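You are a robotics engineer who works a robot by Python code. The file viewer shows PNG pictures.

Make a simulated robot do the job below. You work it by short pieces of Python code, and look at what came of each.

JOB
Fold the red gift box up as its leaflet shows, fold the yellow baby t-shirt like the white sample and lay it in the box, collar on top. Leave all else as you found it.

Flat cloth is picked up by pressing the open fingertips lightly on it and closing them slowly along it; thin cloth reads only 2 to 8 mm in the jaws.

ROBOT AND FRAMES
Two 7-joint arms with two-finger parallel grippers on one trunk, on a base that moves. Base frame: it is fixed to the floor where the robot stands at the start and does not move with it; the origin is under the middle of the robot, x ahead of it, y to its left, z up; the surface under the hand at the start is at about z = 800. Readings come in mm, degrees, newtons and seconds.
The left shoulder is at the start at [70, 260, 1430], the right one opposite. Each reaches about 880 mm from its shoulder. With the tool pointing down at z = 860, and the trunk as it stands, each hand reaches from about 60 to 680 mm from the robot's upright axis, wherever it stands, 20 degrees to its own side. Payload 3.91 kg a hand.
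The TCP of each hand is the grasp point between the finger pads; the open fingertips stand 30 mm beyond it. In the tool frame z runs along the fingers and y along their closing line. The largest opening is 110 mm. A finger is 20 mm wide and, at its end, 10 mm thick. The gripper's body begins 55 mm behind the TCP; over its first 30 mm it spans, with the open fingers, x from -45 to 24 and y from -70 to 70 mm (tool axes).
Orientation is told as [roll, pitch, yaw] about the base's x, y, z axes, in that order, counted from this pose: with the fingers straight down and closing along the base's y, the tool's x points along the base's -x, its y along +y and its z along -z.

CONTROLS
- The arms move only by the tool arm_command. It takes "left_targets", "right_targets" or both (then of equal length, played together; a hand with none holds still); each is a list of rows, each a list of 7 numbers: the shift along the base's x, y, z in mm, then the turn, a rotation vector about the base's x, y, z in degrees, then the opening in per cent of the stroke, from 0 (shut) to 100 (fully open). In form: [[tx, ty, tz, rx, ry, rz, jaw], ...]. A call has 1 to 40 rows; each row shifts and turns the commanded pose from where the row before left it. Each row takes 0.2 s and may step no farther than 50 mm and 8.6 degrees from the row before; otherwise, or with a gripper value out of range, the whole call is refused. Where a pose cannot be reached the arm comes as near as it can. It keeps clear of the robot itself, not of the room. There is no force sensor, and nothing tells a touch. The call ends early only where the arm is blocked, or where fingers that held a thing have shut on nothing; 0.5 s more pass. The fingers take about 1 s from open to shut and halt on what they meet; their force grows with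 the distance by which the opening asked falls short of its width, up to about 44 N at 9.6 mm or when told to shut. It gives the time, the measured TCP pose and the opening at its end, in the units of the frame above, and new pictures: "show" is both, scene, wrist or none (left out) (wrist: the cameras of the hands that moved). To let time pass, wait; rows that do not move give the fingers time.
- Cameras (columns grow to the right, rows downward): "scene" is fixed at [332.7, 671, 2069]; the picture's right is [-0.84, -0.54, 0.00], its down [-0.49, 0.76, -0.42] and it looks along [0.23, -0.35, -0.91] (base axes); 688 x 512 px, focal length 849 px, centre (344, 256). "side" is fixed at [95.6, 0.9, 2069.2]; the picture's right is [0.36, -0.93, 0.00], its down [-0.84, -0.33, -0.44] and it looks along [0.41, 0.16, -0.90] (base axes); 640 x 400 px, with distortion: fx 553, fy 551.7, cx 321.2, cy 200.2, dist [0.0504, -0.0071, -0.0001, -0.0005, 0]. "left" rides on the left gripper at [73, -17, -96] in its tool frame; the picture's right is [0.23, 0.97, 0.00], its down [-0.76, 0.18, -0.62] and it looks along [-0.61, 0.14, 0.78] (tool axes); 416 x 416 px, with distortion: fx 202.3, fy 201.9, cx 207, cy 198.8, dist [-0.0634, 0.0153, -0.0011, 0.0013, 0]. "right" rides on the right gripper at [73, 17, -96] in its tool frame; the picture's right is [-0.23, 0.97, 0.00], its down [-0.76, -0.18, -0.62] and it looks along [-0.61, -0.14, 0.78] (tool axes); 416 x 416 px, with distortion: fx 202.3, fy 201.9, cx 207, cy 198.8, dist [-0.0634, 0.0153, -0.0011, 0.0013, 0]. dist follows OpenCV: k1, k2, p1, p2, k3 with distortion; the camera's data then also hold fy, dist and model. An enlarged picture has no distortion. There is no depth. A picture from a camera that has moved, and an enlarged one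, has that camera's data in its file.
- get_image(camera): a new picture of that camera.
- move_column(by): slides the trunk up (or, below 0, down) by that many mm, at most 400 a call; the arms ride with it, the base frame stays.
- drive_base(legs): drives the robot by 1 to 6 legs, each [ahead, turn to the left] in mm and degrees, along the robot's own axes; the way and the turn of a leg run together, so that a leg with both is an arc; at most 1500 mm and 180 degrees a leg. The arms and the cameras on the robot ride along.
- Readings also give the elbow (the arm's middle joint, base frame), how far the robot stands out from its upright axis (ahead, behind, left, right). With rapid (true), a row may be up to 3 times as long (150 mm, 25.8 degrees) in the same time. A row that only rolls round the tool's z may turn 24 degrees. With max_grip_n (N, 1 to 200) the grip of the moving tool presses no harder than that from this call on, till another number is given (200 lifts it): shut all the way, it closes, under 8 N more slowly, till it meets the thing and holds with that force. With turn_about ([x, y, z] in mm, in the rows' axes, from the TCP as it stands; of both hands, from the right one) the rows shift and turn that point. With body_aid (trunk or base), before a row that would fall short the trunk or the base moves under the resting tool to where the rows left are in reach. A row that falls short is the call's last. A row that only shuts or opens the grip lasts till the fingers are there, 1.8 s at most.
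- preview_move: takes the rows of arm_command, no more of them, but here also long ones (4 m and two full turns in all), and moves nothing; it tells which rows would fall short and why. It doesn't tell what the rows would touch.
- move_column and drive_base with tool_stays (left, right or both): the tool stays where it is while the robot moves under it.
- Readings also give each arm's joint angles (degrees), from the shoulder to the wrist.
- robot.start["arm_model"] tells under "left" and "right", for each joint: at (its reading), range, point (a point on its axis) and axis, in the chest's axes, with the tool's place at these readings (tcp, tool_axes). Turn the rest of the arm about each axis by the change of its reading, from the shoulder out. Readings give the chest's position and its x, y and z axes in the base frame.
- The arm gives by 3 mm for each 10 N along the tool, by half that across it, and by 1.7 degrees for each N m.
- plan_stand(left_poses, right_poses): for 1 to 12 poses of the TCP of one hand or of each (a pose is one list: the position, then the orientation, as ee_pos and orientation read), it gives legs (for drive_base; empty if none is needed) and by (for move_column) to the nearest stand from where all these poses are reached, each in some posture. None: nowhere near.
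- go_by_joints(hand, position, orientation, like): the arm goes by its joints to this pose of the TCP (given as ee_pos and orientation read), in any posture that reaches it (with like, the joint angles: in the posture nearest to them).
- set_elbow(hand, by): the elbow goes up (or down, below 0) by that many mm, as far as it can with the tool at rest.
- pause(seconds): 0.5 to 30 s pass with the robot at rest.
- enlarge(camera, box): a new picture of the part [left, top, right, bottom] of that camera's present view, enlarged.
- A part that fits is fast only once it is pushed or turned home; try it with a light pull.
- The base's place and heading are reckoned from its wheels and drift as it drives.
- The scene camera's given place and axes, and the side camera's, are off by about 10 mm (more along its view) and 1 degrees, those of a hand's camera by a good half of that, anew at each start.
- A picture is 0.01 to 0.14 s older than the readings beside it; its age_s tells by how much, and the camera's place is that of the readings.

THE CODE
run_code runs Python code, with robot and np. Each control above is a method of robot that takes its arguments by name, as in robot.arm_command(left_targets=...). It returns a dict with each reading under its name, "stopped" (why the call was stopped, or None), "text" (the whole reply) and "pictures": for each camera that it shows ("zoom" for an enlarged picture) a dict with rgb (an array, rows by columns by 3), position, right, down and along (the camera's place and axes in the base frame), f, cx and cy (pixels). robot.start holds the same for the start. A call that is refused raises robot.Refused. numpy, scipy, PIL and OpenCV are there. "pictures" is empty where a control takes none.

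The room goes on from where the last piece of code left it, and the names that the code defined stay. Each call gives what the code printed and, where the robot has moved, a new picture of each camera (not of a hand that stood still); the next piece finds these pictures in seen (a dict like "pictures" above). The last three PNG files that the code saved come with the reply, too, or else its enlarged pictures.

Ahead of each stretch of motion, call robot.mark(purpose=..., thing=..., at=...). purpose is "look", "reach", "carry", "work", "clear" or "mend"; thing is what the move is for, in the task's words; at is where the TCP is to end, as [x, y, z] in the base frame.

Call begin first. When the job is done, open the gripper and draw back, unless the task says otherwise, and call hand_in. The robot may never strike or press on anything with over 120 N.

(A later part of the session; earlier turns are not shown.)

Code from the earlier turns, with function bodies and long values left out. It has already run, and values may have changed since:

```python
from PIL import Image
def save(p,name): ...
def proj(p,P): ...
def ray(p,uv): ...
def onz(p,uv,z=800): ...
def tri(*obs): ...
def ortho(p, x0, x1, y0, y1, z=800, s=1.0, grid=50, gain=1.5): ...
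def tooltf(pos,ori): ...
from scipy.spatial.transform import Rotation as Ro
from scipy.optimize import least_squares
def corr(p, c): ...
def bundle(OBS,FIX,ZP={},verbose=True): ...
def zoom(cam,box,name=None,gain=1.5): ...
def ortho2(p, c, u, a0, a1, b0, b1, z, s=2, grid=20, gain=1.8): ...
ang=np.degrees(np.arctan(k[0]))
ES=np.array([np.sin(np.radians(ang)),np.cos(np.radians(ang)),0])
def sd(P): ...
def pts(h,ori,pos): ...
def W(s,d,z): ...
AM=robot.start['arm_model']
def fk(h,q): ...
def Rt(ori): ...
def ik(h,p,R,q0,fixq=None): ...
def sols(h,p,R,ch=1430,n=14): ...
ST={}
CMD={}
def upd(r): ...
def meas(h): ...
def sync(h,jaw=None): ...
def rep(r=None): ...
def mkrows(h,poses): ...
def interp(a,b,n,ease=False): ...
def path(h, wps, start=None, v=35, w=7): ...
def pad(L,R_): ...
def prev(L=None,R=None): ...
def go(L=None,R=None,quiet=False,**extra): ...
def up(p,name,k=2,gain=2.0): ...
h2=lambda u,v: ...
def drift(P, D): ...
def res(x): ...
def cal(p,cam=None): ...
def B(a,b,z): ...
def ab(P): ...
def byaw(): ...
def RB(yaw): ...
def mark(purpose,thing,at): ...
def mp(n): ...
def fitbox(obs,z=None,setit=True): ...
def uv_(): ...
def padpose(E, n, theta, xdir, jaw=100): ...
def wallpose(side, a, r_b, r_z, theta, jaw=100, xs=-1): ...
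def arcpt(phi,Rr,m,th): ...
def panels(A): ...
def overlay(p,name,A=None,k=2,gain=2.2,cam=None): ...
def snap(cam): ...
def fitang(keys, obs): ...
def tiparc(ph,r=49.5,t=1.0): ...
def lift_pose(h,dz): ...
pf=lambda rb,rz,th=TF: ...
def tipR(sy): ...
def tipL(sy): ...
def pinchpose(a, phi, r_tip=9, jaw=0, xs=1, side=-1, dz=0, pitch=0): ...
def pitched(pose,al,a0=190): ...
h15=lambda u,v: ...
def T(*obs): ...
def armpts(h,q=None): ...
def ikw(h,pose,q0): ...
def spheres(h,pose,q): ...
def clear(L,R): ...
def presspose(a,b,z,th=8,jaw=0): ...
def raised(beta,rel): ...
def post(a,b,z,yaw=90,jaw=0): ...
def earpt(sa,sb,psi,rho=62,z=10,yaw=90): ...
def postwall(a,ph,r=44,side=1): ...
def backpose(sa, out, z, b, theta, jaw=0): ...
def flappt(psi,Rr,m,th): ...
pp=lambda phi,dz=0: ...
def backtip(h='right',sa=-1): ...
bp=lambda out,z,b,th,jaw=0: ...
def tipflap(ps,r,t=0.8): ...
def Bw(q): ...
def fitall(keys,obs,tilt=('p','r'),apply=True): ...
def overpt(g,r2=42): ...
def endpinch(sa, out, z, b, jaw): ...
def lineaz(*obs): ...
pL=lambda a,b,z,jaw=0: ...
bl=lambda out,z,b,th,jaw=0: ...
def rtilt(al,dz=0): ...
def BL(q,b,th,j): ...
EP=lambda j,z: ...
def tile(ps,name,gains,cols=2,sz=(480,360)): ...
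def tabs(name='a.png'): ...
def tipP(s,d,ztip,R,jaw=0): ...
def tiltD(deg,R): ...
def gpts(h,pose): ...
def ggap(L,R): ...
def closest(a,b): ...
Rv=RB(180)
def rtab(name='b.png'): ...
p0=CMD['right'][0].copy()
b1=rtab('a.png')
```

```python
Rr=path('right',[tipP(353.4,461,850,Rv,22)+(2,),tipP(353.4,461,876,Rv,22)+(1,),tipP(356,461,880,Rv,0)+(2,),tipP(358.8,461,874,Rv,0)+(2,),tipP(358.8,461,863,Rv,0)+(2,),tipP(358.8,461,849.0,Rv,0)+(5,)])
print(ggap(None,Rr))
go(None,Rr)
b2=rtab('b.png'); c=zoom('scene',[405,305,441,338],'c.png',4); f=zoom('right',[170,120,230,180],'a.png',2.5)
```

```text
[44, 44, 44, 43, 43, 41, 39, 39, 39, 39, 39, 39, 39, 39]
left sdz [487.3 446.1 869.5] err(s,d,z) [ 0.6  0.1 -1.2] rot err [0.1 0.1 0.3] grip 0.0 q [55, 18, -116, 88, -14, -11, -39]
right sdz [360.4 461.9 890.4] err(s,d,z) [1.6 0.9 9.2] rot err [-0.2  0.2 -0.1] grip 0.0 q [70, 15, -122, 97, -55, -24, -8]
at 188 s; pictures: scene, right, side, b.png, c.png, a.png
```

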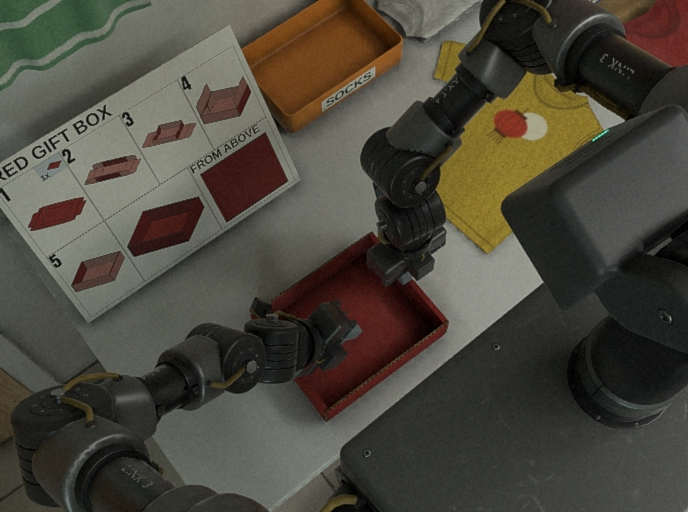

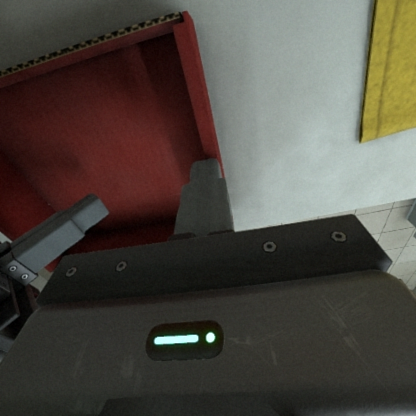

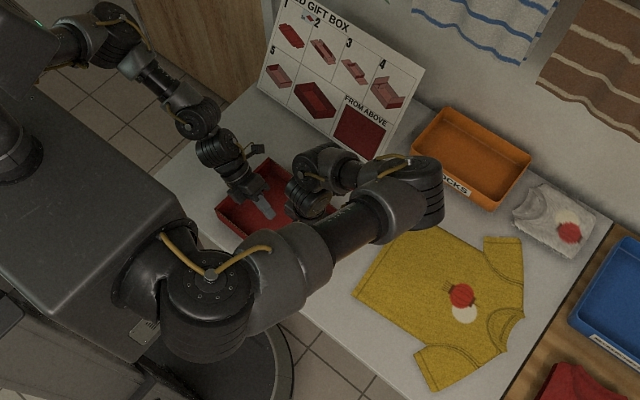

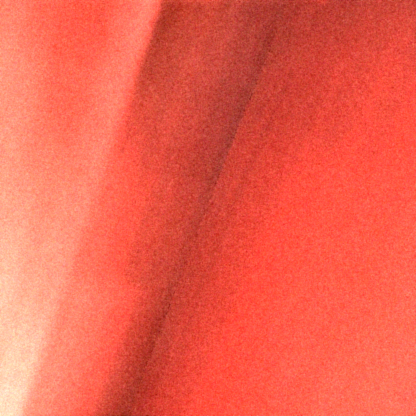

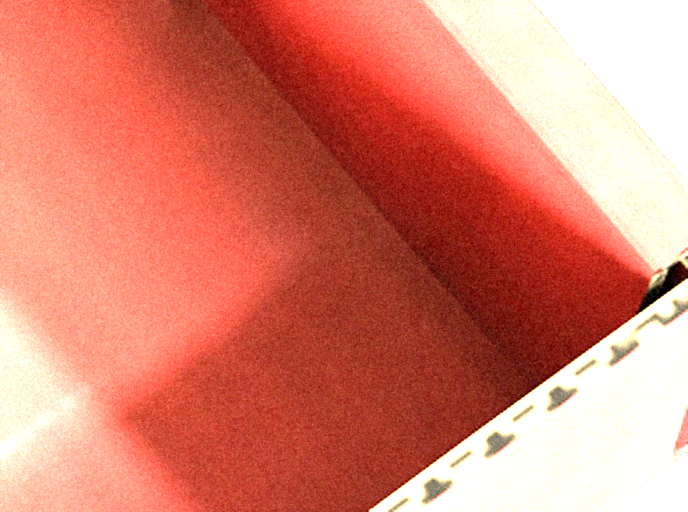

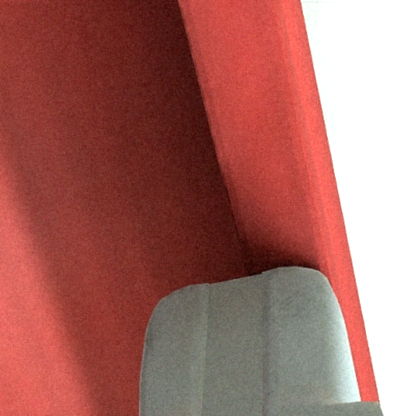

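```python
def RT(yaw): return Rt([0,0,-ang+yaw]) if ang>0 else Rt([0,0,ang+yaw])
print(ang, sd(RT(180)[:,0]*100), sd(RT(90)[:,0]*100))
def tiltS(deg,R): return Ro.from_rotvec(ES*np.radians(-deg)).as_matrix()@R   # + : fingers point to +d
print(sd(tiltS(30,RT(90))[:,2]*100))
def chest_of(st):
    s_,d_,hd,z=st; A=Ro.from_euler('z',-abs(ang)+hd,degrees=True).as_matrix(); return A,W(s_,d_,z)+A@[-5,0,0]
def ikfree(h,p,R,q0,w3=0.02,j3=None):
    lo,hi=np.array(AM[h]['range']).T
    def f(q):
        a,b,_=fk(h,q); m=np.maximum(0,8-np.minimum(q-lo,hi-q))
        return np.r_[(a-p)/3,np.degrees(Ro.from_matrix(b@R.T).as_rotvec()),(q-q0)*4e-3,m*0.05]
    s=least_squares(f,np.clip(q0,lo+1e-3,hi-1e-3),bounds=(lo,hi),max_nfev=60); return s.x,np.linalg.norm(s.fun[:6])
def evalseq(st,L,R,ql,qr,verbose=True):
    A,c=chest_of(st); old=(ST['chest axes'],ST['chest position']); ST['chest axes']=A.T; ST['chest position']=c
    try:
        L,R,n=pad(L,R); worst=0; gmin=999; ml=mr=999
        for a,b in zip(L,R):
            ql,el=ikfree('left',A.T@(a[0]-c),A.T@a[1],np.array(ql,float)); qr,er=ikfree('right',A.T@(b[0]-c),A.T@b[1],np.array(qr,float))
            g=min(np.linalg.norm(p-q)-r1-r2 for p,r1 in spheres('left',a,ql) for q,r2 in spheres('right',b,qr))
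            if verbose: print(np.round(ql).astype(int),round(el,1),np.round(qr).astype(int),round(er,1),'gap',int(g))
            worst=max(worst,el,er); gmin=min(gmin,g)
    finally: ST['chest axes'],ST['chest position']=old
    return ql,qr,round(worst,1),int(gmin)
def tp(s,d,z,R,j=0): return list(tipP(s,d,z,R,j))
def seqs(sh=50):
    RL,RR=RT(-90),RT(90)
    G1L=[tp(218,631,880,RL),tp(218,631,800,RL),tp(218+sh/2,660,960,RL),tp(218+sh,720,1110,tiltS(15,RL)),tp(218+sh,550,950,tiltS(25,RL)),tp(218+sh,387,805,tiltS(25,RL))]
    G1R=[tp(-102,655,880,RR),tp(-102,655,800,RR),tp(-102+sh/2,670,960,RR),tp(-102+sh,720,1110,tiltS(15,RR)),tp(-102+sh,550,950,tiltS(25,RR)),tp(-102+sh,387,805,tiltS(25,RR))]
    G2L=[tp(218+sh,500,900,RL),tp(218+sh,590,800,RL),tp(218+sh,535,860,RL),tp(218+sh,480,810,RL)]
    G2R=[tp(-50+sh,500,900,RR),tp(-50+sh,672,800,RR),tp(-50+sh,535,940,RR),tp(-50+sh,400,810,RR)]
    FL,NR=tiltS(-15,RT(180)),tiltS(15,RT(180))
    G3L=[tp(225+sh,517,880,FL),tp(225+sh,517,800,FL),tp(60+sh,517,960,FL),tp(-100+sh,517,815,FL),tp(-110+sh,517,800,FL),tp(-100+sh,517,1040,FL)]
    G3R=[tp(225+sh,405,880,NR),tp(225+sh,405,800,NR),tp(60+sh,405,960,NR),tp(-100+sh,405,815,NR),tp(-110+sh,405,800,NR),tp(-100+sh,405,1040,NR)]
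    return G1L+G2L+G3L,G1R+G2R+G3R
Ls,Rs=seqs()
ql0=np.array([70,10,-121,95,-56,-23,80.]); qr0=np.array([70,12,-121,95,-56,-23,80.])
print(evalseq((200,130,-10,1330),Ls,Rs,ql0,qr0))
```

```text
18.252825437462167 [ -0. 100.   0.] [-100.   -0.    0.]
[  0.   50.  -86.6]
[  84   12 -113   91  -66   -7   89] 0.0 [  88   18 -121   77  -58    5   51] 0.0 gap 200
[  76    9 -117   80  -59   -9   81] 0.0 [  79   14 -124   65  -52    5   46] 0.0 gap 201
[  93   17 -110   95  -70    1   88] 0.0 [  96   16 -118   80  -64   10   55] 0.0 gap 196
[ 110   21 -108  103  -76    1   90] 0.0 [ 110   18 -112   88  -67    6   61] 0.0 gap 200
[  97   -2 -131  134  -76  -37  148] 0.0 [  93   25 -121  129  -64  -41   90] 0.0 gap 166
[  67  -22 -147  123  -84  -47  172] 7.2 [  61   24 -130  129  -65  -77   93] 0.0 gap 137
[  90   12 -124  124  -60  -18  117] 0.0 [  83   18 -110  115  -73  -16   85] 0.0 gap 142
[  82   13 -131   96  -48  -12   91] 0.0 [  77    1 -123   57  -55    6   51] 0.0 gap 153
[  88   13 -129  114  -54  -17  106] 0.0 [  94   16 -117  112  -64   -6   84] 0.0 gap 148
[  79    9 -132  114  -53  -26  110] 0.0 [  74   14 -127  120  -60  -33   92] 0.0 gap 148
[  95   12 -137  110  -41    5   12] 0.0 [  69  -23 -110  104  -84  -34   28] 7.8 gap 39
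[  84   10 -139   99  -39    3    5] 0.0 [  55  -23 -113   88  -84  -46   16] 2.3 gap 39
[ 100   -6 -123   95  -50   21   22] 0.0 [  96  -19 -120  140  -77  -28   58] 0.0 gap 34
[ 62 -23 -92  39 -71  -9 -20] 11.1 [  75   19 -138  128  -51  -57    0] 0.0 gap 39
[ 57 -23 -81  36 -71 -21 -29] 13.5 [  74   23 -138  125  -45  -57  -10] 0.0 gap 39
[  97  -23 -103   62  -73   27    9] 5.1 [ 126    7 -147  144  -32  -13   12] 16.2 gap 9
(array([  97.25342742,  -23.        , -102.90542305,   62.27850247,
        -72.61099697,   27.18965039,    8.59598782]), array([ 125.84037889,    6.98971001, -147.        ,  144.        ,
        -32.34957384,  -13.18084691,   12.30424134]), np.float64(16.2), 9)
at 188 s; pictures: none, as the robot has not moved
```

```python
import time,itertools
AX={h:np.array(AM[h]['axis'])/np.linalg.norm(AM[h]['axis'],axis=1)[:,None] for h in AM}
PT={h:np.array(AM[h]['point']) for h in AM}; LO={h:np.array(AM[h]['range'])[:,0] for h in AM}; HI={h:np.array(AM[h]['range'])[:,1] for h in AM}
KK={h:np.array([[[0,-a[2],a[1]],[a[2],0,-a[0]],[-a[1],a[0],0]] for a in AX[h]]) for h in AM}; K2={h:KK[h]@KK[h] for h in AM}
def fkj(h,q):
    t=np.radians(q-np.array(AM[h]['at'])); Rs_=np.eye(3)+np.sin(t)[:,None,None]*KK[h]+(1-np.cos(t))[:,None,None]*K2[h]
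    R=np.eye(3);o=np.zeros(3);P=np.empty((7,3));Z=np.empty((7,3))
    for i in range(7):
        P[i]=R@PT[h][i]+o; Z[i]=R@AX[h][i]; R=R@Rs_[i]; o=P[i]-R@PT[h][i]
    p=R@np.array(AM[h]['tcp'])+o
    return p,R@np.array(AM[h]['tool_axes']).T,P,Z
def ikf(h,p,R,q,it=25):
    q=np.array(q,float)
    for k in range(it):
        a,b,P,Z=fkj(h,q); E=R@b.T; w=np.array([E[2,1]-E[1,2],E[0,2]-E[2,0],E[1,0]-E[0,1]])/2; s_=np.linalg.norm(w); c_=(np.trace(E)-1)/2
        if s_>1e-9: w=w/s_*np.arctan2(s_,c_)
        e=np.r_[(p-a)/3,np.degrees(w)]
        J=np.vstack([np.cross(Z,a-P).T*np.pi/180/3,Z.T])
        m=np.maximum(0,18-(q-LO[h]))-np.maximum(0,18-(HI[h]-q))
        wl=np.where(m!=0,0.004,0)+0.002
        dq=np.linalg.solve(J.T@J+np.diag(wl),J.T@e+0.004*m)
        dq*=min(1,15/max(1e-9,np.abs(dq).max())); q=q+dq
        if np.abs(dq).max()<0.15: break
    return q,np.linalg.norm(e),np.minimum(q-LO[h],HI[h]-q).min()
def dens(L,k=2):
    out=[L[0]]
    for a,b in zip(L[:-1],L[1:]): out+=interp(a,b,k)
    return out
def ev(st,L,R,ql,qr,verbose=False):
    A,c=chest_of(st); m=99
    for a,b in zip(L,R):
        ql,el,ml=ikf('left',A.T@(a[0]-c),A.T@a[1],ql); qr,er,mr=ikf('right',A.T@(b[0]-c),A.T@b[1],qr)
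        mm=min(ml-5*el,mr-5*er,ql[3]-25,qr[3]-25); m=min(m,mm)
        if verbose: print(np.round(ql).astype(int),round(el,1),np.round(qr).astype(int),round(er,1),round(mm))
    return m,ql,qr
t=time.time()
res_=[]
for s_,d_,hd,z in itertools.product((90,150,210),(60,100,140),(-10,0),(1430,1350,1270)):
    Ls,Rs=seqs(50); m,_,_=ev((s_,d_,hd,z),Ls[:10],Rs[:10],ql0,qr0); res_.append((round(m),s_,d_,hd,z))
print(time.time()-t); print(sorted(res_,reverse=True)[:20])
res_=[]
qa=np.array([70,10,-121,95,-56,-23,0.])
for s_,d_,hd,z in itertools.product((150,210,270,330),(60,100,140),(-30,-45,-60),(1430,1350,1270)):
    Ls,Rs=seqs(50); m,_,_=ev((s_,d_,hd,z),Ls[10:],Rs[10:],qa,qa); res_.append((round(m),s_,d_,hd,z))
print(time.time()-t); print(sorted(res_,reverse=True)[:25])
```

```text
1.0577702522277832
[(6, 150, 60, 0, 1350), (5, 90, 140, 0, 1430), (3, 210, 60, 0, 1350), (1, 210, 140, 0, 1430), (0, 210, 60, 0, 1270), (-4, 150, 100, 0, 1430), (-4, 90, 60, 0, 1350), (-5, 150, 140, 0, 1430), (-6, 210, 100, 0, 1430), (-6, 210, 60, -10, 1270), (-7, 210, 140, -10, 1430), (-7, 90, 100, 0, 1430), (-8, 150, 100, 0, 1350), (-8, 90, 100, 0, 1350), (-8, 90, 60, 0, 1270), (-9, 210, 100, 0, 1350), (-10, 210, 100, -10, 1350), (-10, 150, 60, 0, 1270), (-12, 210, 140, 0, 1350), (-12, 150, 140, -10, 1430)]
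2.8027520179748535
[(-5, 150, 140, -45, 1430), (-5, 150, 100, -30, 1430), (-6, 330, 60, -60, 1430), (-7, 330, 100, -45, 1350), (-7, 210, 100, -45, 1430), (-7, 210, 100, -60, 1430), (-7, 150, 140, -30, 1430), (-7, 150, 140, -60, 1430), (-8, 330, 140, -45, 1350), (-9, 210, 140, -30, 1430), (-9, 210, 60, -45, 1430), (-10, 270, 100, -60, 1430), (-10, 210, 140, -60, 1430), (-10, 150, 60, -30, 1430), (-11, 330, 100, -45, 1270), (-11, 270, 60, -30, 1270), (-11, 270, 60, -60, 1430), (-11, 270, 60, -60, 1350), (-11, 150, 100, -60, 1350), (-12, 330, 140, -45, 1270), (-12, 330, 100, -60, 1430), (-12, 330, 60, -45, 1270), (-12, 270, 140, -30, 1350), (-12, 270, 100, -30, 1270), (-12, 210, 140, -45, 1430)]
at 188 s; pictures: none, as the robot has not moved
```

```python
Ls,Rs=seqs(50)
print('A'); ev((150,60,0,1350),Ls[:10],Rs[:10],ql0,qr0,True)
print('B'); ev((210,100,-45,1400),Ls[10:],Rs[10:],qa,qa,True)
print('B elbow down'); qd=np.array([20,10,-20,80,-20,-90,100.]); ev((210,100,-45,1400),Ls[10:],Rs[10:],qd,qd,True)
print('A elbow down'); ev((150,100,0,1400),Ls[:10],Rs[:10],qd,qd,True)
```

```text
A
[  82    0 -117   61  -62    6   64] 0.0 [  85   20 -122   67  -57    8   51] 0.0 22
[  73   -5 -123   45  -56    8   58] 0.0 [  75   15 -125   53  -50   10   46] 0.0 18
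[  91    3 -117   64  -66   12   63] 0.0 [  92   19 -119   70  -64   11   53] 0.0 18
[ 107    9 -115   75  -66    9   67] 0.0 [ 108   20 -115   80  -66    7   61] 0.0 18
[  92   11 -122  116  -66  -36  104] 0.0 [  91   27 -121  121  -63  -40   90] 0.0 18
[  68   -5 -140  116  -77  -60  136] 0.2 [  62   21 -129  122  -66  -72  103] 0.0 6
[  88   13 -121  104  -60  -10   89] 0.0 [  85   19 -116  106  -64  -12   85] 0.0 19
[  77    6 -126   68  -51    0   67] 0.0 [  72   -1 -126   35  -54   16   47] 0.1 10
[  83   11 -122   91  -57   -8   80] 0.0 [  90   19 -114  102  -66   -5   82] 0.0 18
[  76   11 -124   95  -54  -16   83] 0.0 [  71   18 -121  111  -61  -30   90] 0.0 23
B
[  69   60 -123  120  -46  -17    4] 0.0 [  13  -24  -83   76  -36  -89 -105] 0.1 -1
[  59   54 -123  106  -36  -16   -3] 0.1 [  11  -23  -92   63   -3  -75 -130] 0.1 0
[  82   41 -113  117  -59   -5   27] 0.0 [  10  -12  -65  106   -4 -107 -156] 0.1 8
[  68   11 -116   64  -51    7   11] 0.0 [   9   -2  -38   88  -32  -80 -154] 0.0 18
[  66    8 -117   58  -50   10    8] 0.0 [  10   -1  -39   84  -31  -76 -154] 0.3 17
[  91   21 -107   96  -66   12   30] 0.0 [  10  -19  -30  118  -15 -122 -181] 0.3 -10
B elbow down
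[ -13   24  -12  119   64 -127  181] 0.2 [  2 -30 -94  68  68 -83 160] 0.1 -13
[ -12   12   -4  103   66 -114  164] 0.1 [ -8 -31 -75  54  50 -59 161] 0.1 -9
[  17   25  -41  116   67 -141  206] 0.4 [  33  -12  -98  102   69 -113  172] 0.2 -35
[ 28 -15 -11  54  77 -96 165] 0.1 [  3  -9 -40  88  21 -81 154] 0.0 7
[ 31 -20   3  47  73 -84 162] 0.0 [  3  -9 -36  86  16 -78 155] 0.0 3
[  41   10  -49   96   67 -148  210] 0.3 [  29   -1  -63  117   41 -123  165] 0.1 -39
A elbow down
[  30  -13   -1   64  -66 -102  -17] 0.0 [  29   -4   18   71  -59 -104  -47] 0.0 10
[ 35  -4 -26  48 -53 -75 -14] 0.1 [ 30   6  -3  55 -51 -81 -40] 0.0 19
[  30  -10  -15   81   -2 -112  -70] 0.1 [  29   -4    2   85  -11 -114  -80] 0.1 1
[  41   -6  -18   92    4 -119  -75] 0.1 [  39   -3   -6   97   -1 -121  -82] 0.1 -6
[ 10  12 -39 119  -2 -99 -47] 0.2 [ -1   7 -15 123  -5 -96 -68] 0.0 15
[  35   27 -111  112   -4  -84   22] 0.4 [ 10  38 -91 115  51 -70 -49] 0.0 29
[   4   -4  -20  108   -5 -114  -65] 0.1 [   4    0  -21  110    5 -114  -73] 0.1 1
[ 16  -5 -17  75  -5 -91 -67] 0.1 [ 29  -6 -11  54   0 -84 -78] 0.0 17
[   8   -4  -18   96   -5 -105  -66] 0.0 [  11   -3  -17  109    1 -120  -74] 0.1 -5
[  0  -1 -22  97  -5 -98 -63] 0.0 [-11   5 -25 110   0 -97 -65] 0.1 17
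at 188 s; pictures: none, as the robot has not moved
```

```python
def seqB(sh,d0,an,af,yaw=180):
    FL,NR=tiltS(-af,RT(yaw)),tiltS(an,RT(yaw))
    pts_=[(225,880),(225,800),(60,950),(-100,815),(-110,800),(-100,1040)]
    return [tp(s_+sh,d0+56,z,FL) for s_,z in pts_],[tp(s_+sh,d0-56,z,NR) for s_,z in pts_]
t=time.time(); res_=[]
for sh,d0,(an,af) in itertools.product((0,70),(461,520),((15,15),(5,25))):
    Ls,Rs=seqB(sh,d0,an,af); best=[]
    for s_,d_,hd,z in itertools.product((150,220,290,360),(40,90,140),(-25,-40,-55,-70),(1430,1350)):
        m,_,_=ev((s_,d_,hd,z),Ls,Rs,qa,qa); best.append((round(m),s_,d_,hd,z))
    print(sh,d0,an,af,sorted(best,reverse=True)[:6])
print(time.time()-t)
```

```text
0 461 15 15 [(3, 220, 140, -70, 1430), (0, 290, 140, -70, 1430), (-5, 150, 90, -40, 1430), (-7, 360, 140, -70, 1350), (-8, 220, 90, -55, 1430), (-9, 360, 140, -55, 1350)]
0 461 5 25 [(-7, 220, 90, -55, 1430), (-8, 290, 140, -70, 1430), (-10, 150, 140, -70, 1430), (-11, 150, 140, -55, 1430), (-12, 220, 140, -70, 1430), (-12, 150, 90, -40, 1430)]
0 520 15 15 [(-4, 150, 140, -40, 1430), (-8, 220, 140, -55, 1430), (-8, 220, 140, -70, 1350), (-10, 220, 90, -55, 1350), (-11, 150, 140, -55, 1430), (-11, 150, 140, -55, 1350)]
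0 520 5 25 [(-9, 220, 140, -55, 1430), (-11, 150, 140, -40, 1430), (-15, 220, 140, -40, 1350), (-16, 290, 140, -55, 1350), (-17, 150, 140, -25, 1350), (-17, 150, 140, -55, 1350)]
70 461 15 15 [(3, 290, 140, -70, 1430), (0, 360, 140, -70, 1430), (-5, 220, 90, -40, 1430), (-7, 150, 140, -40, 1430), (-7, 150, 90, -25, 1430), (-8, 290, 90, -55, 1430)]
70 461 5 25 [(-7, 290, 90, -55, 1430), (-8, 360, 140, -70, 1430), (-10, 220, 140, -70, 1430), (-11, 220, 140, -55, 1430), (-12, 290, 140, -70, 1430), (-12, 220, 90, -40, 1430)]
70 520 15 15 [(-4, 220, 140, -40, 1430), (-8, 290, 140, -55, 1430), (-8, 290, 140, -70, 1350), (-8, 150, 140, -25, 1430), (-10, 290, 90, -55, 1350), (-11, 220, 140, -55, 1430)]
70 520 5 25 [(-9, 290, 140, -55, 1430), (-11, 220, 140, -40, 1430), (-15, 290, 140, -40, 1350), (-16, 360, 140, -55, 1350), (-17, 220, 140, -25, 1350), (-17, 220, 140, -55, 1350)]
13.258883953094482
at 188 s; pictures: none, as the robot has not moved
```

```python
for st,par in [((290,140,-70,1430),(70,461,15,15)),((330,140,-60,1380),(70,461,15,15)),((380,150,-75,1330),(70,461,15,15))]:
    print(st); Ls,Rs=seqB(*par); ev(st,Ls,Rs,qa,qa,True)
    print(' yaw0'); Ls,Rs=seqB(*par,yaw=0); ev(st,Ls,Rs,np.array([70,10,-121,95,-56,-23,120.]),np.array([30,0,-40,80,-20,-80,0.]),True)
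```

```text
(290, 140, -70, 1430)
[  45   73 -123  125  -18  -31    3] 0.1 [   8  -20  -92   79  -28  -84 -129] 0.1 3
[  38   63 -124  110   -9  -25    0] 0.1 [   4  -19  -96   64    1  -69 -154] 0.0 3
[  70   61 -115  127  -49  -20   35] 0.1 [   2  -18  -55   95  -38  -99 -157] 0.1 4
[  62   34 -113   80  -41   -3   23] 0.0 [  28  -10  -60   60  -45  -59 -146] 0.0 13
[  60   32 -114   75  -40   -1   22] 0.0 [  31  -10  -65   55  -44  -52 -143] 0.0 13
[  86   46 -106  113  -63    1   45] 0.1 [  82  -12 -102   94  -67  -17  -57] 0.0 11
 yaw0
[ 16  76 -86 125 -29 -31 180] 0.2 [  5 -18 -94  80  -3 -85  28] 0.0 -9
[-29  50 -18 108 -54 -34 159] 0.1 [  3 -19 -95  64   4 -69  22] 0.0 4
[ 39  62 -71 126 -70 -21 212] 0.5 [  6 -14 -70  97   6 -98  -5] 0.0 -43
[ 26  27 -33  70 -81 -39 170] 0.1 [ 18 -12 -47  63 -30 -68   8] 0.0 1
[ 26  23 -29  64 -79 -42 163] 0.1 [ 26 -11 -57  56 -39 -58  25] 0.0 5
[ 72  47 -84 111 -77  -3 222] 0.4 [  20  -18  -53   99   27 -112  -38] 0.1 -52
(330, 140, -60, 1380)
[  65   63 -120  130  -44  -26   22] 0.0 [  51  -34 -113   86  -79  -45  -30] 0.2 -11
[  55   57 -120  116  -33  -25   12] 0.1 [  15  -15  -86   79  -37  -79 -115] 0.0 8
[  81   45 -111  121  -59   -8   42] 0.0 [  -1  -21  -41  108  -35 -109 -167] 0.2 2
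[  69   19 -112   69  -51    6   22] 0.0 [  20   -6  -32   76  -59  -76 -147] 0.0 17
[  68   16 -113   63  -50    8   19] 0.0 [  22   -5  -35   72  -55  -71 -149] 0.0 18
[  93   27 -105   97  -66   12   40] 0.0 [  15  -32  -12  108  -33 -123 -194] 0.3 -24
 yaw0
[ 39  65 -83 129 -61 -27 200] 0.4 [  7 -14 -83  95  -5 -95  29] 0.0 -30
[  3  53 -41 113 -72 -33 180] 0.2 [  8 -12 -86  82  -4 -81  31] 0.1 -9
[ 67  47 -89 120 -73 -10 219] 0.4 [  12  -10  -64  108   15 -108   -9] 0.1 -49
[ 44  14 -45  55 -84 -37 170] 0.1 [  9 -13 -28  82  -9 -84 -22] 0.0 -1
[ 42  11 -37  47 -82 -43 161] 0.1 [ 13 -10 -27  77 -29 -79  -3] 0.0 2
[ 82  28 -86  94 -82   5 215] 0.4 [  26  -12  -43  108   25 -123  -35] 0.1 -45
(380, 150, -75, 1330)
[  69   76 -124  141  -43  -30   30] 0.0 [  62  -38 -112   92  -77  -34  -35] 0.2 -16
[  57   69 -125  128  -26  -31   18] 0.1 [ 25 -24 -90  78 -80 -69 -80] 0.2 -2
[  90   59 -115  132  -59   -7   52] 0.2 [  83  -22 -103   98  -69  -18  -47] 0.1 1
[  76   36 -115   86  -47    4   34] 0.0 [  63  -11  -96   61  -60  -21 -100] 0.0 12
[  74   34 -115   81  -46    5   32] 0.0 [  58  -11  -89   55  -61  -26 -110] 0.0 11
[ 101   43 -108  106  -66   15   49] 0.0 [ 96 -10 -99  86 -67   1 -68] 0.0 13
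 yaw0
[  76   76 -133  141  -39  -30  209] 0.5 [   5  -17  -82  100    1 -103    7] 0.1 -39
[ 30  72 -89 128 -39 -31 197] 0.4 [  4 -14 -82  89   1 -89   7] 0.1 -26
[ 79  61 -99 132 -67  -7 231] 0.5 [  18  -19  -66  103   26 -114  -29] 0.1 -62
[ 46  33 -53  77 -84 -22 193] 0.3 [ 19 -22 -29  71 -13 -87 -28] 0.0 -23
[ 44  30 -48  70 -85 -26 188] 0.2 [ 28 -18 -30  60 -48 -78   7] 0.0 -17
[ 89  44 -89 104 -80  11 226] 0.4 [  37  -23  -45   92   34 -123  -52] 0.1 -56
at 188 s; pictures: none, as the robot has not moved
```

```python
# shirt frame: u toward the hem (=s at psi 0), v toward the far side (=d); origin: middle of the strip
def ikg(h,p,R,q,it=20):
    q=np.array(q,float)
    for k in range(it):
        a,b,P,Z=fkj(h,q); E=R@b.T; w=np.array([E[2,1]-E[1,2],E[0,2]-E[2,0],E[1,0]-E[0,1]])/2; s_=np.linalg.norm(w); c_=(np.trace(E)-1)/2
        if s_>1e-9: w=w/s_*np.arctan2(s_,c_)
        e=np.r_[(p-a)/3,np.degrees(w)]
        J=np.vstack([np.cross(Z,a-P).T*np.pi/180/3,Z.T])
        m=np.maximum(0,15-(q-LO[h]))-np.maximum(0,15-(HI[h]-q)); wl=np.where(m!=0,0.004,0)+0.002
        g=0.004*m; g[2]+=0.002*(-120-q[2]); wl[2]+=0.002
        dq=np.linalg.solve(J.T@J+np.diag(wl),J.T@e+g); dq*=min(1,20/max(1e-9,np.abs(dq).max())); q=q+dq
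        if np.abs(dq).max()<0.3: break
    return q,np.linalg.norm(e),np.minimum(q-LO[h],HI[h]-q).min()
def ev2(st,L,R,j7=(60,60),verbose=False,cut=-8):
    A,c=chest_of(st); m=99; ql=np.array([75,12,-120,95,-56,-20,j7[0]],float); qr=ql.copy(); qr[6]=j7[1]
    for a,b in zip(L,R):
        ql,el,ml=ikg('left',A.T@(a[0]-c),A.T@a[1],ql); qr,er,mr=ikg('right',A.T@(b[0]-c),A.T@b[1],qr)
        mm=min(ml-5*el,mr-5*er,ql[3]-25,qr[3]-25); m=min(m,mm)
        if verbose: print(np.round(ql).astype(int),round(el,1),np.round(qr).astype(int),round(er,1),round(mm))
        elif m<cut: break
    return m
RL,RR=RT(-90),RT(90)
AL=[tp(160,-74,805,tiltS(12,RL)),tp(160,135,800,RL),tp(160,240,1110,tiltS(10,RL)),tp(160,15,810,RL)]
AR=[tp(-160,-74,805,tiltS(12,RR)),tp(-110,210,800,RR),tp(-160,240,1110,tiltS(10,RR)),tp(-110,-65,810,RR)]
# stage B seen from the collar end (left hand at -v) or from the hem end (left hand at +v)
def SB(side):
    pts_=[(165,800),(-170,800),(0,950),(-160,1030)]
    Rp,Rm_=tiltS(-14,RT(180)),tiltS(14,RT(0))   # +v hand: camera toward +v ; -v hand: camera toward -v
    P_=[tp(u,56,z,Rp) for u,z in pts_]; M_=[tp(u,-56,z,Rm_) for u,z in pts_]
    return (M_,P_) if side=='collar' else (P_,M_)
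t=time.time(); MA={}
for u,v,hd,z in itertools.product(range(-300,301,75),range(-550,-199,70),range(-45,46,15),(1430,1340)):
    MA[(u,v,hd,z)]=ev2((u,v,hd,z),AL,AR)
print(time.time()-t); print(sorted([(round(m),k) for k,m in MA.items() if m>5],reverse=True))
```

```text
4.163467884063721
[(20, (75, -340, 0, 1430)), (20, (0, -270, 0, 1430)), (15, (0, -270, 15, 1430)), (15, (-75, -340, 15, 1430)), (14, (0, -340, 15, 1430)), (13, (150, -340, 0, 1430)), (13, (0, -200, 0, 1430)), (12, (150, -410, 0, 1340)), (12, (-150, -340, 15, 1430)), (11, (75, -410, 0, 1340)), (11, (-75, -410, 15, 1340)), (9, (75, -270, 0, 1430)), (9, (75, -340, 0, 1340)), (9, (0, -340, 0, 1430)), (9, (0, -340, 0, 1340)), (9, (-75, -270, 0, 1430)), (9, (-75, -340, 0, 1340)), (9, (-150, -410, 15, 1340)), (8, (75, -340, 15, 1340)), (8, (0, -410, 15, 1340)), (7, (150, -270, 0, 1430)), (7, (150, -340, 0, 1340)), (6, (225, -270, -15, 1430)), (6, (225, -340, -15, 1340)), (6, (150, -340, -15, 1340)), (6, (-150, -340, 15, 1340)), (6, (-225, -270, 15, 1430)), (6, (-225, -340, 30, 1340)), (6, (-225, -340, 15, 1340)), (5, (225, -270, 0, 1430))]
at 188 s; pictures: none, as the robot has not moved
```

```python
t=time.time(); MB={}
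Ls,Rs=SB('collar')
for u,v,hd,z in itertools.product(range(-500,-49,75),range(-350,1,70),range(0,91,15),(1430,1340)):
    MB[(u,v,hd,z)]=ev2((u,v,hd,z),Ls,Rs)
print(time.time()-t); print(sorted([(round(m),k) for k,m in MB.items() if m>4],reverse=True))
```

```text
3.407301187515259
[]
at 188 s; pictures: none, as the robot has not moved
```

```python
print(sorted([(round(m),k) for k,m in MB.items()],reverse=True)[:12])
for st in [(-350,0,90,1430),(-420,0,90,1340),(-300,-140,60,1430)]:
    print(st); ev2(st,Ls,Rs,verbose=True)
```

```text
[(-2, (-50, -280, 90, 1430)), (-3, (-350, -210, 75, 1430)), (-4, (-425, 0, 90, 1340)), (-5, (-50, -280, 30, 1430)), (-5, (-125, -280, 45, 1430)), (-5, (-350, 0, 90, 1430)), (-5, (-350, -140, 75, 1430)), (-7, (-50, -350, 30, 1430)), (-7, (-125, 0, 90, 1430)), (-7, (-125, -350, 60, 1430)), (-7, (-425, -140, 75, 1340)), (-8, (-50, 0, 60, 1430))]
(-350, 0, 90, 1430)
[  63    4 -119   54  -38    3   55] 0.0 [  63    4 -119   54  -38    3   55] 0.0 27
[  44   17 -121  107  -35  -52   68] 0.0 [  44   17 -121  107  -35  -52   68] 0.0 26
[  78   15 -119  116  -50  -26   92] 0.0 [  78   15 -119  116  -50  -26   92] 0.0 28
[  84  -12 -125  149  -70  -45  154] 0.1 [  84  -12 -125  148  -70  -44  154] 0.1 -5
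(-420, 0, 90, 1340)
[  73    3 -119   51  -45   13   56] 0.0 [  73    3 -119   51  -45   13   56] 0.0 26
[  62   14 -121  119  -51  -43   92] 0.0 [  62   14 -121  119  -51  -43   92] 0.0 25
[  94   15 -119  114  -48   -9   94] 0.0 [  94   15 -119  114  -48   -9   94] 0.0 28
[ 111   -1 -122  148  -44  -24  135] 0.1 [ 111   -1 -122  148  -44  -24  135] 0.1 -4
(-300, -140, 60, 1430)
[  61   25 -120   84  -31  -21   82] 0.0 [  56  -24 -142   13  -39   34   35] 1.4 -12
[  38    4 -120  102  -45  -65  110] 0.1 [   7  -43 -134  -81  -59   52  -36] 0.5 -106
[  72   13 -119  127  -61  -44  136] 0.0 [  39  -51 -134  -74  -94   38  -46] 0.5 -99
[  90  -38 -127  143  -72  -41  208] 1.0 [  60  -57  -93 -122  -95   24  -98] 0.6 -147
at 188 s; pictures: none, as the robot has not moved
```

```python
def SB(side):
    pts_=[(165,800),(-170,800),(0,950),(-60,1020)]
    Rp,Rm_=tiltS(-14,RT(180)),tiltS(14,RT(0))
    P_=[tp(u,56,z,Rp) for u,z in pts_]; M_=[tp(u,-56,z,Rm_) for u,z in pts_]
    return (M_,P_) if side=='collar' else (P_,M_)
t=time.time(); MB={}
Ls,Rs=SB('collar')
for u,v,hd,z in itertools.product(range(-450,1,50),range(-350,1,50),range(15,91,15),(1430,1350)):
    MB[(u,v,hd,z)]=ev2((u,v,hd,z),Ls,Rs)
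print(time.time()-t); print(sorted([(round(m),k) for k,m in MB.items() if m>3],reverse=True))
```

```text
5.882730484008789
[(10, (-350, 0, 90, 1430)), (10, (-400, 0, 90, 1350)), (7, (-350, -200, 75, 1350)), (6, (-300, -100, 75, 1430)), (6, (-300, -200, 75, 1430)), (6, (-350, -50, 90, 1430)), (6, (-350, -150, 75, 1350)), (6, (-350, -250, 75, 1350)), (6, (-400, -50, 90, 1350)), (5, (-300, -150, 75, 1430)), (5, (-300, -250, 75, 1430)), (5, (-300, -250, 60, 1350)), (5, (-300, -300, 60, 1350)), (4, (-250, -250, 60, 1430)), (3, (-250, -300, 60, 1430)), (3, (-400, -100, 90, 1350))]
at 188 s; pictures: none, as the robot has not moved
```

```python
def SBh(an=14,af=14):
    pts_=[(165,800),(0,950),(-170,800),(-30,1020)]
    Rp,Rm_=tiltS(-af,RT(180)),tiltS(an,RT(0))
    return [tp(u,56,z,Rp) for u,z in pts_],[tp(u,-56,z,Rm_) for u,z in pts_]
Ls,Rs=SBh(); t=time.time(); out=[]
for u,v in itertools.product(range(150,401,40),range(-370,-149,40)):
    a=max((ev2((u,v,hd,z),AL,AR),hd,z) for hd in range(-45,1,10) for z in (1430,1380,1330,1280))
    b=max((ev2((u,v,hd,z),Ls,Rs),hd,z) for hd in range(-85,-40,10) for z in (1430,1380,1330,1280))
    out.append((round(min(a[0],b[0])),u,v,(round(a[0]),)+a[1:],(round(b[0]),)+b[1:]))
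print(time.time()-t)
for o in sorted(out,reverse=True)[:16]: print(o)
o=sorted(out,reverse=True)[0]
ev2((o[1],o[2])+o[3][1:],AL,AR,verbose=True); ev2((o[1],o[2])+o[4][1:],Ls,Rs,verbose=True)
```

```text
10.180766582489014
(4, 270, -290, (4, -15, 1430), (6, -65, 1430))
(4, 230, -250, (4, -5, 1430), (8, -55, 1430))
(4, 230, -290, (8, -15, 1430), (4, -65, 1430))
(4, 190, -250, (4, -5, 1430), (7, -65, 1430))
(4, 190, -290, (8, -5, 1430), (4, -55, 1430))
(3, 270, -250, (3, -15, 1430), (10, -65, 1430))
(3, 150, -290, (9, -5, 1430), (3, -55, 1430))
(1, 270, -210, (1, -25, 1430), (13, -65, 1430))
(1, 150, -250, (4, -5, 1430), (1, -65, 1430))
(0, 310, -250, (0, -15, 1430), (10, -65, 1380))
(0, 270, -330, (0, -15, 1330), (0, -55, 1330))
(0, 230, -210, (0, -5, 1430), (12, -65, 1430))
(0, 230, -330, (7, -5, 1430), (0, -55, 1380))
(0, 190, -330, (14, -5, 1430), (0, -55, 1430))
(0, 150, -330, (14, -5, 1430), (0, -45, 1430))
(-1, 310, -170, (-1, -5, 1430), (17, -75, 1430))
[  45  -17 -120   80  -75  -50  120] 0.1 [  52   55 -120  105  -16  -37   13] 0.0 6
[  61   -7 -119   58  -54  -12   84] 0.0 [  62    6 -121   29  -49   12   20] 0.0 4
[ 104   -2 -119   90  -63    4  107] 0.0 [ 102   31 -119   84  -60    6   40] 0.0 21
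[  58   -9 -120   77  -59  -25  103] 0.0 [  58   43 -120  103  -41  -33   37] 0.0 14
[  51   47 -120  106  -29  -26   18] 0.0 [  38  -17 -113   74  -50  -51  103] 0.0 6
[  80   36 -120  111  -49   -9   44] 0.0 [  76  -11 -117   99  -57  -27  131] 0.0 12
[  62    3 -121   34  -45   21   18] 0.0 [  61   -5 -121   54  -38   -8   87] 0.0 9
[  91   34 -120  114  -52   -2   50] 0.0 [  90  -10 -117  106  -54  -18  138] 0.0 13
at 188 s; pictures: none, as the robot has not moved
```

```python
zs=zoom('side',[345,205,545,400]); zsc=zoom('scene',[360,30,620,265])
def orthoT(p,s0,s1,d0,d1,z=802,k=1.6,grid=50,gain=1.7):
    return ortho2(cal(p),np.zeros(3),ES,s0,s1,d0,d1,z,k,grid,gain)
Image.fromarray(orthoT(zs,-180,280,330,830,k=2)).save('a.png')
def seqA(s0,d0):
    L=[tp(216,631,900,RL),tp(216,631,800,RL),tp(s0+160,d0+240,1100,tiltS(8,RL)),tp(s0+160,d0-60,805,tiltS(20,RL)),tp(s0+160,d0+135,950,RL),tp(s0+160,d0+135,800,RL),tp(s0+160,d0+15,810,RL)]
    R=[tp(-104,655,900,RR),tp(-104,655,800,RR),tp(s0-160,d0+240,1100,tiltS(8,RR)),tp(s0-160,d0-60,805,tiltS(20,RR)),tp(s0-110,d0+150,950,RR),tp(s0-110,d0+210,800,RR),tp(s0-110,d0-65,810,RR)]
    return L,R
L,Rr=seqA(80,445)
print(sorted([(round(ev2((s_,d_,hd,z),L,Rr)),s_,d_,hd,z) for s_ in (120,160,200,240) for d_ in (50,80,110) for hd in (0,-8) for z in (1430,1380,1330,1280)],reverse=True)[:24])
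```

```text
[(19, 120, 110, 0, 1430), (14, 160, 110, 0, 1430), (10, 120, 80, 0, 1380), (9, 160, 80, 0, 1380), (9, 160, 50, 0, 1330), (9, 120, 50, 0, 1330), (8, 200, 50, 0, 1280), (8, 160, 50, 0, 1280), (6, 240, 50, -8, 1280), (5, 200, 50, -8, 1280), (5, 120, 50, 0, 1280), (4, 240, 80, 0, 1330), (4, 200, 80, 0, 1380), (4, 200, 80, 0, 1330), (4, 160, 80, 0, 1330), (4, 160, 50, -8, 1280), (3, 240, 110, 0, 1380), (3, 240, 80, -8, 1330), (3, 240, 50, 0, 1280), (3, 200, 110, 0, 1380), (3, 200, 50, 0, 1330), (3, 160, 110, 0, 1380), (3, 120, 110, 0, 1380), (3, 120, 80, 0, 1330)]
at 188 s; pictures: a.png
```

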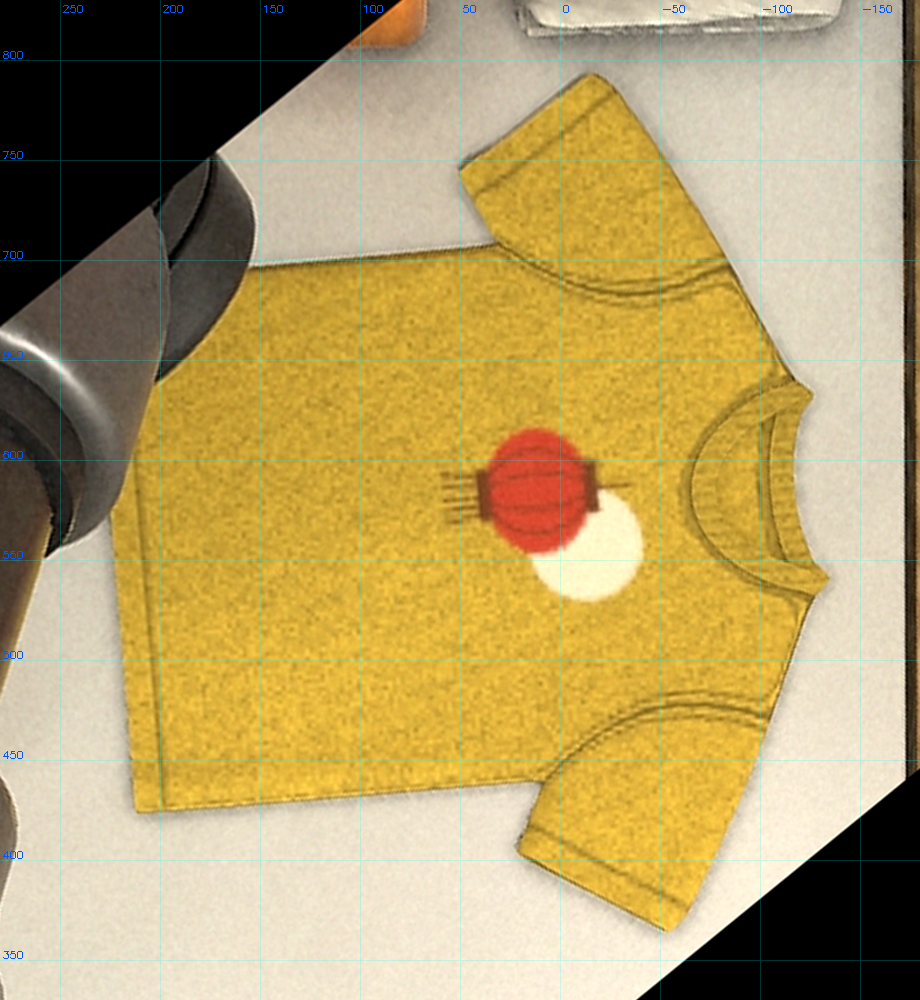

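```python
L=path('left',[tipP(490,450,900,tiltD(-30,RB(-180)),10)+(3,),tipP(600,490,1020,RT(-100),41)+(9,),tipP(610,500,1045,RT(-90),41)+(2,)])
Rr=path('right',[tipP(358.8,461,872,Rv,0)+(2,),tipP(345,468,910,RT(172),10)+(2,),tipP(280,495,1025,RT(100),41)+(9,),tipP(272,500,1045,RT(90),41)+(2,)])
print(ggap(L,Rr)); c1=clear(L,Rr)
if prev(L,Rr) and c1>15:
    mark('clear','red gift box',L[-1][0])
    go(L,Rr)
    a=zoom('scene',[250,215,460,430],'a.png',2); b=zoom('side',[205,150,335,260],'b.png',2)
```

```text
[40, 42, 49, 59, 69, 81, 95, 111, 130, 152, 176, 191, 206, 219, 231, 237]
gap [34, 36, 45, 54, 66, 79, 92, 107, 124, 141, 160, 180, 201, 207, 216, 221] end q [  94   13 -116  113  -65   -6   97] [  97   31 -122  120  -62   -9   86]
preview: every row is in reach
left sdz [ 609.9  500.6 1076.3] err(s,d,z) [-0.1  0.6 -0.9] rot err [0.  0.1 0.4] grip 45.0 q [90, 15, -110, 113, -71, -8, 96]
right sdz [ 272.5  500.4 1077.7] err(s,d,z) [0.5 0.4 0.5] rot err [ 0.4 -0.1 -0.2] grip 45.0 q [91, 34, -112, 120, -70, -10, 85]
at 191 s; pictures: scene, right, left, side, a.png, b.png
```

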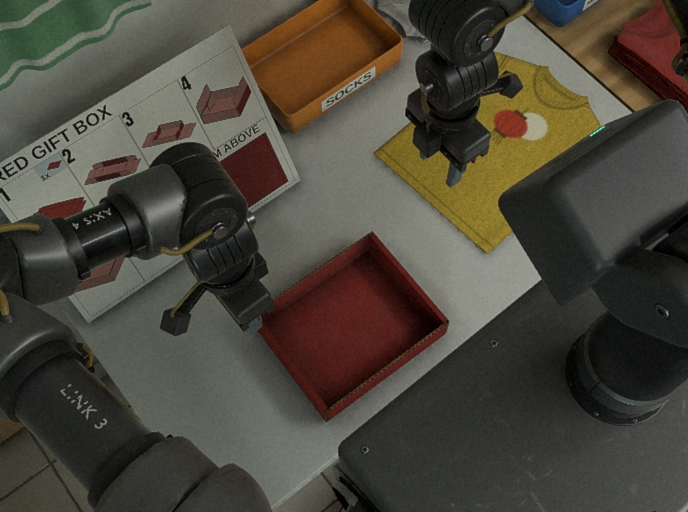

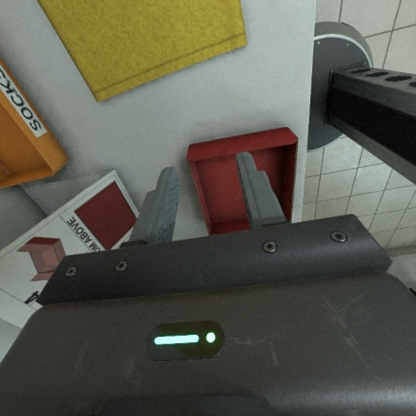

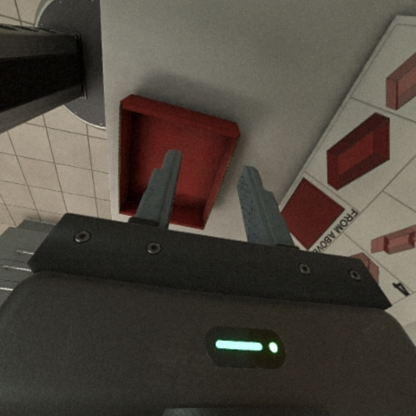

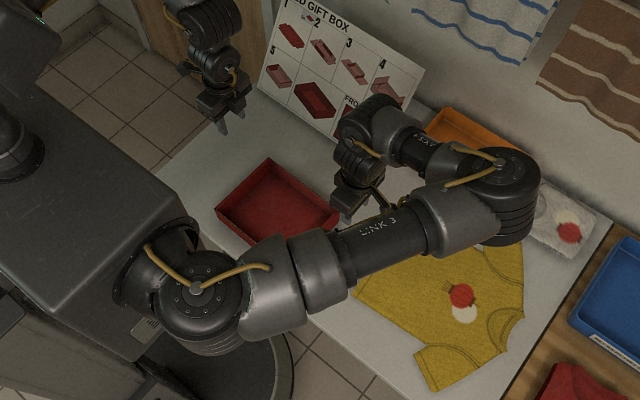

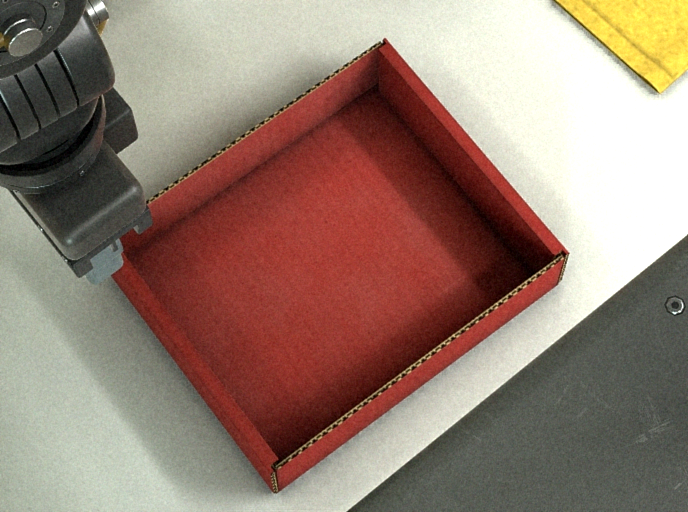

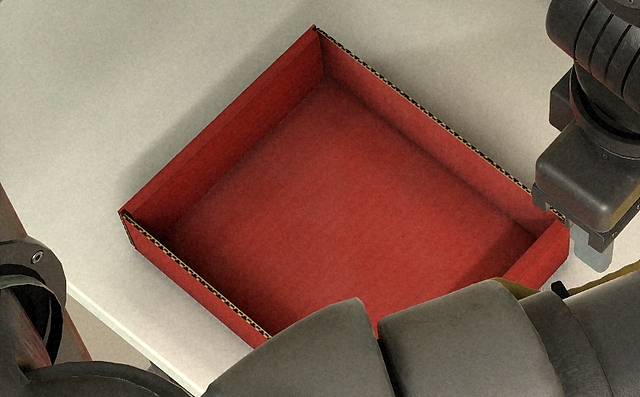

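```python
pl=snap('left'); pr=snap('right')
q=cal(a); K=np.array([sd(onz(q,np.array(uv),859.5)) for uv in [(385,40),(567,254),(273,465)]]); print(K)
q=cal(b); K2=np.array([sd(onz(q,np.array(uv),859.5)) for uv in [(313,26),(119,212)]]); print(K2)
zl=zoom('left',[0,0,140,140],'a.png',3); zr_=zoom('right',[276,10,416,180],'b.png',3)
print(ST['stands out'],ST['robot x, y, heading'])
```

```text
[[349.7 551.9 859.5]
 [355.  364.  859.5]
 [582.5 373.1 859.5]]
[[580.1 557.8 859.5]
 [585.  369.6 859.5]]
[500.0, 280.0, 400.0, 520.0] [227.8, 446.8, -17.8]
at 191 s; pictures: a.png, b.png
```

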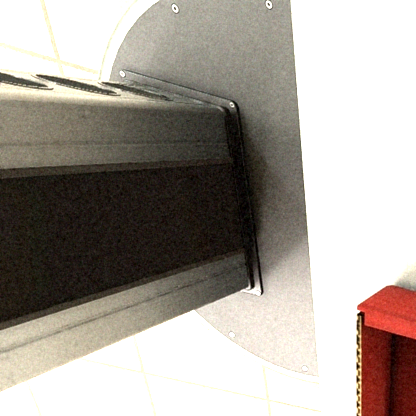

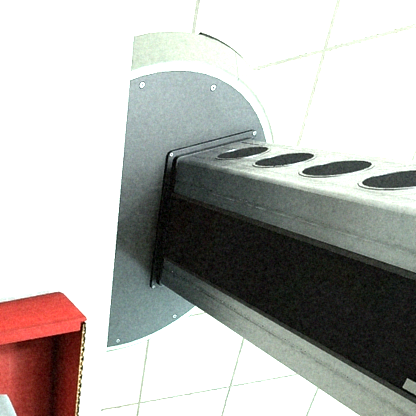

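```python
for ul,ur in [((232,104),(154,284)),((256,291),(171,154))]:
    P,e=tri((cal(zl),np.array(ul)),(cal(zr_),np.array(ur))); print(sd(P)-[496,76,0],e)
def robo():
    x,y,h=ST['robot x, y, heading']; p=sd([x,y,0]); return p[0],p[1],h+ang
print(robo())
L,Rr=seqA(80,445)
print(sorted([(round(ev2((s_,d_,hd,z),L,Rr)),s_,d_,hd,z) for s_ in (175,200) for d_ in (50,65,80) for hd in (0,-4) for z in (1370,1345,1320,1295)],reverse=True)[:14])
```

```text
[111.5 -65.4 251.8] [array([2. , 0.5]), array([ 1.3, -0.1])]
[-110.2  -60.9  257.9] [array([3.3, 0.4]), array([ 3. , -0.4])]
(np.float64(495.7), np.float64(76.4), np.float64(0.45282543746216675))
Traceback (most recent call last):
  File "code147", line 7, in <module>
    print(sorted([(round(ev2((s_,d_,hd,z),L,Rr)),s_,d_,hd,z) for s_ in (175,200) for d_ in (50,65,80) for hd in (0,-4) for z in (1370,1345,1320,1295)],reverse=True)[:14])
                         ~~~^^^^^^^^^^^^^^^^^^^
  File "code139", line 17, in ev2
    ql,el,ml=ikg('left',A.T@(a[0]-c),A.T@a[1],ql); qr,er,mr=ikg('right',A.T@(b[0]-c),A.T@b[1],qr)
             ~~~^^^^^^^^^^^^^^^^^^^^^^^^^^^^^^^^^
  File "code139", line 5, in ikg
    a,b,P,Z=fkj(h,q); E=R@b.T; w=np.array([E[2,1]-E[1,2],E[0,2]-E[2,0],E[1,0]-E[0,1]])/2; s_=np.linalg.norm(w); c_=(np.trace(E)-1)/2
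            ~~~^^^^^
  File "code135", line 6, in fkj
    t=np.radians(q-np.array(AM[h]['at'])); Rs_=np.eye(3)+np.sin(t)[:,None,None]*KK[h]+(1-np.cos(t))[:,None,None]*K2[h]
                                                                                                                 ~~^^^
IndexError: only integers, slices (`:`), ellipsis (`...`), numpy.newaxis (`None`) and integer or boolean arrays are valid indices
at 191 s; pictures: none, as the robot has not moved
```

```python
K2={h:KK[h]@KK[h] for h in AM}
L,Rr=seqA(80,445)
print(sorted([(round(ev2((s_,d_,hd,z),L,Rr)),s_,d_,hd,z) for s_ in (150,175,200) for d_ in (50,65,80,100) for hd in (0,-4) for z in (1400,1370,1345,1320,1295)],reverse=True)[:24])
ev2((185,62,0,1320),L,Rr,verbose=True)
```

```text
[(12, 150, 80, 0, 1400), (10, 150, 65, 0, 1370), (10, 150, 50, 0, 1345), (9, 200, 80, -4, 1400), (9, 200, 65, -4, 1370), (9, 200, 50, -4, 1345), (9, 175, 65, -4, 1370), (9, 175, 50, 0, 1320), (9, 150, 100, 0, 1400), (9, 150, 50, 0, 1320), (8, 200, 100, 0, 1400), (8, 200, 80, 0, 1370), (8, 200, 65, 0, 1345), (8, 200, 50, 0, 1295), (8, 200, 50, -4, 1320), (8, 175, 100, 0, 1400), (8, 175, 80, 0, 1370), (8, 175, 65, 0, 1345), (8, 175, 50, 0, 1295), (8, 150, 80, 0, 1370), (8, 150, 65, 0, 1345), (8, 150, 50, 0, 1295), (7, 200, 100, -4, 1400), (7, 200, 50, 0, 1320)]
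[  89   -4 -119   64  -63   11   71] 0.0 [  90   26 -120   73  -61    8   49] 0.1 19
[  75   -9 -121   45  -59    8   60] 0.0 [  78   22 -120   59  -54    7   43] 0.0 14
[ 112    0 -119   72  -66   22   73] 0.0 [ 113   27 -119   84  -69   15   57] 0.0 15
[  73  -12 -133  115  -77  -47  135] 0.1 [  63   42 -121  129  -53  -65   73] 0.0 7
[  98    3 -120   88  -61    9   86] 0.0 [  97   25 -119   95  -63    5   70] 0.0 21
[  78    0 -121   69  -57   -1   72] 0.0 [  78   14 -121   58  -55    7   49] 0.0 23
[  77    4 -120   97  -61  -16   93] 0.0 [  73   30 -121  122  -63  -33   89] 0.0 21
at 191 s; pictures: none, as the robot has not moved
```

```python
def ride(fn):
    # keeps the commanded poses fixed to the chest while the base or trunk moves
    off={h:(CMD[h][0]-meas(h)[0],) for h in CMD}
    r=upd(fn()); 
    if r.get('stopped'): print('STOPPED',r['stopped'],r['text'])
    for h in CMD: sync(h)
    return r
mark('reach','yellow baby t-shirt',W(215,632,950))
r=ride(lambda: robot.drive_base(legs=[[0,-90.4],[306,0],[0,90]]))
print(robo()); rep()
r=ride(lambda: robot.move_column(by=-65)); print(ST['chest position']); rep()
```

```text
(np.float64(191.4), np.float64(89.1), np.float64(4.852825437462167))
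left sdz [ 342.8  507.4 1075.9] err(s,d,z) [0. 0. 0.] rot err [0. 0. 0.] grip 45.0 q [90, 15, -110, 113, -71, -8, 96]
right sdz [   5.3  533.  1077.7] err(s,d,z) [0. 0. 0.] rot err [0. 0. 0.] grip 45.0 q [91, 34, -112, 120, -70, -10, 85]
[146.6, 157.6, 1366.8]
left sdz [ 343.1  507.5 1011.7] err(s,d,z) [0. 0. 0.] rot err [0. 0. 0.] grip 45.0 q [90, 15, -110, 113, -71, -7, 96]
right sdz [   5.2  532.1 1013.1] err(s,d,z) [0. 0. 0.] rot err [0. 0. 0.] grip 45.0 q [91, 34, -112, 120, -70, -10, 85]
at 203 s; pictures: scene, right, left, side
```

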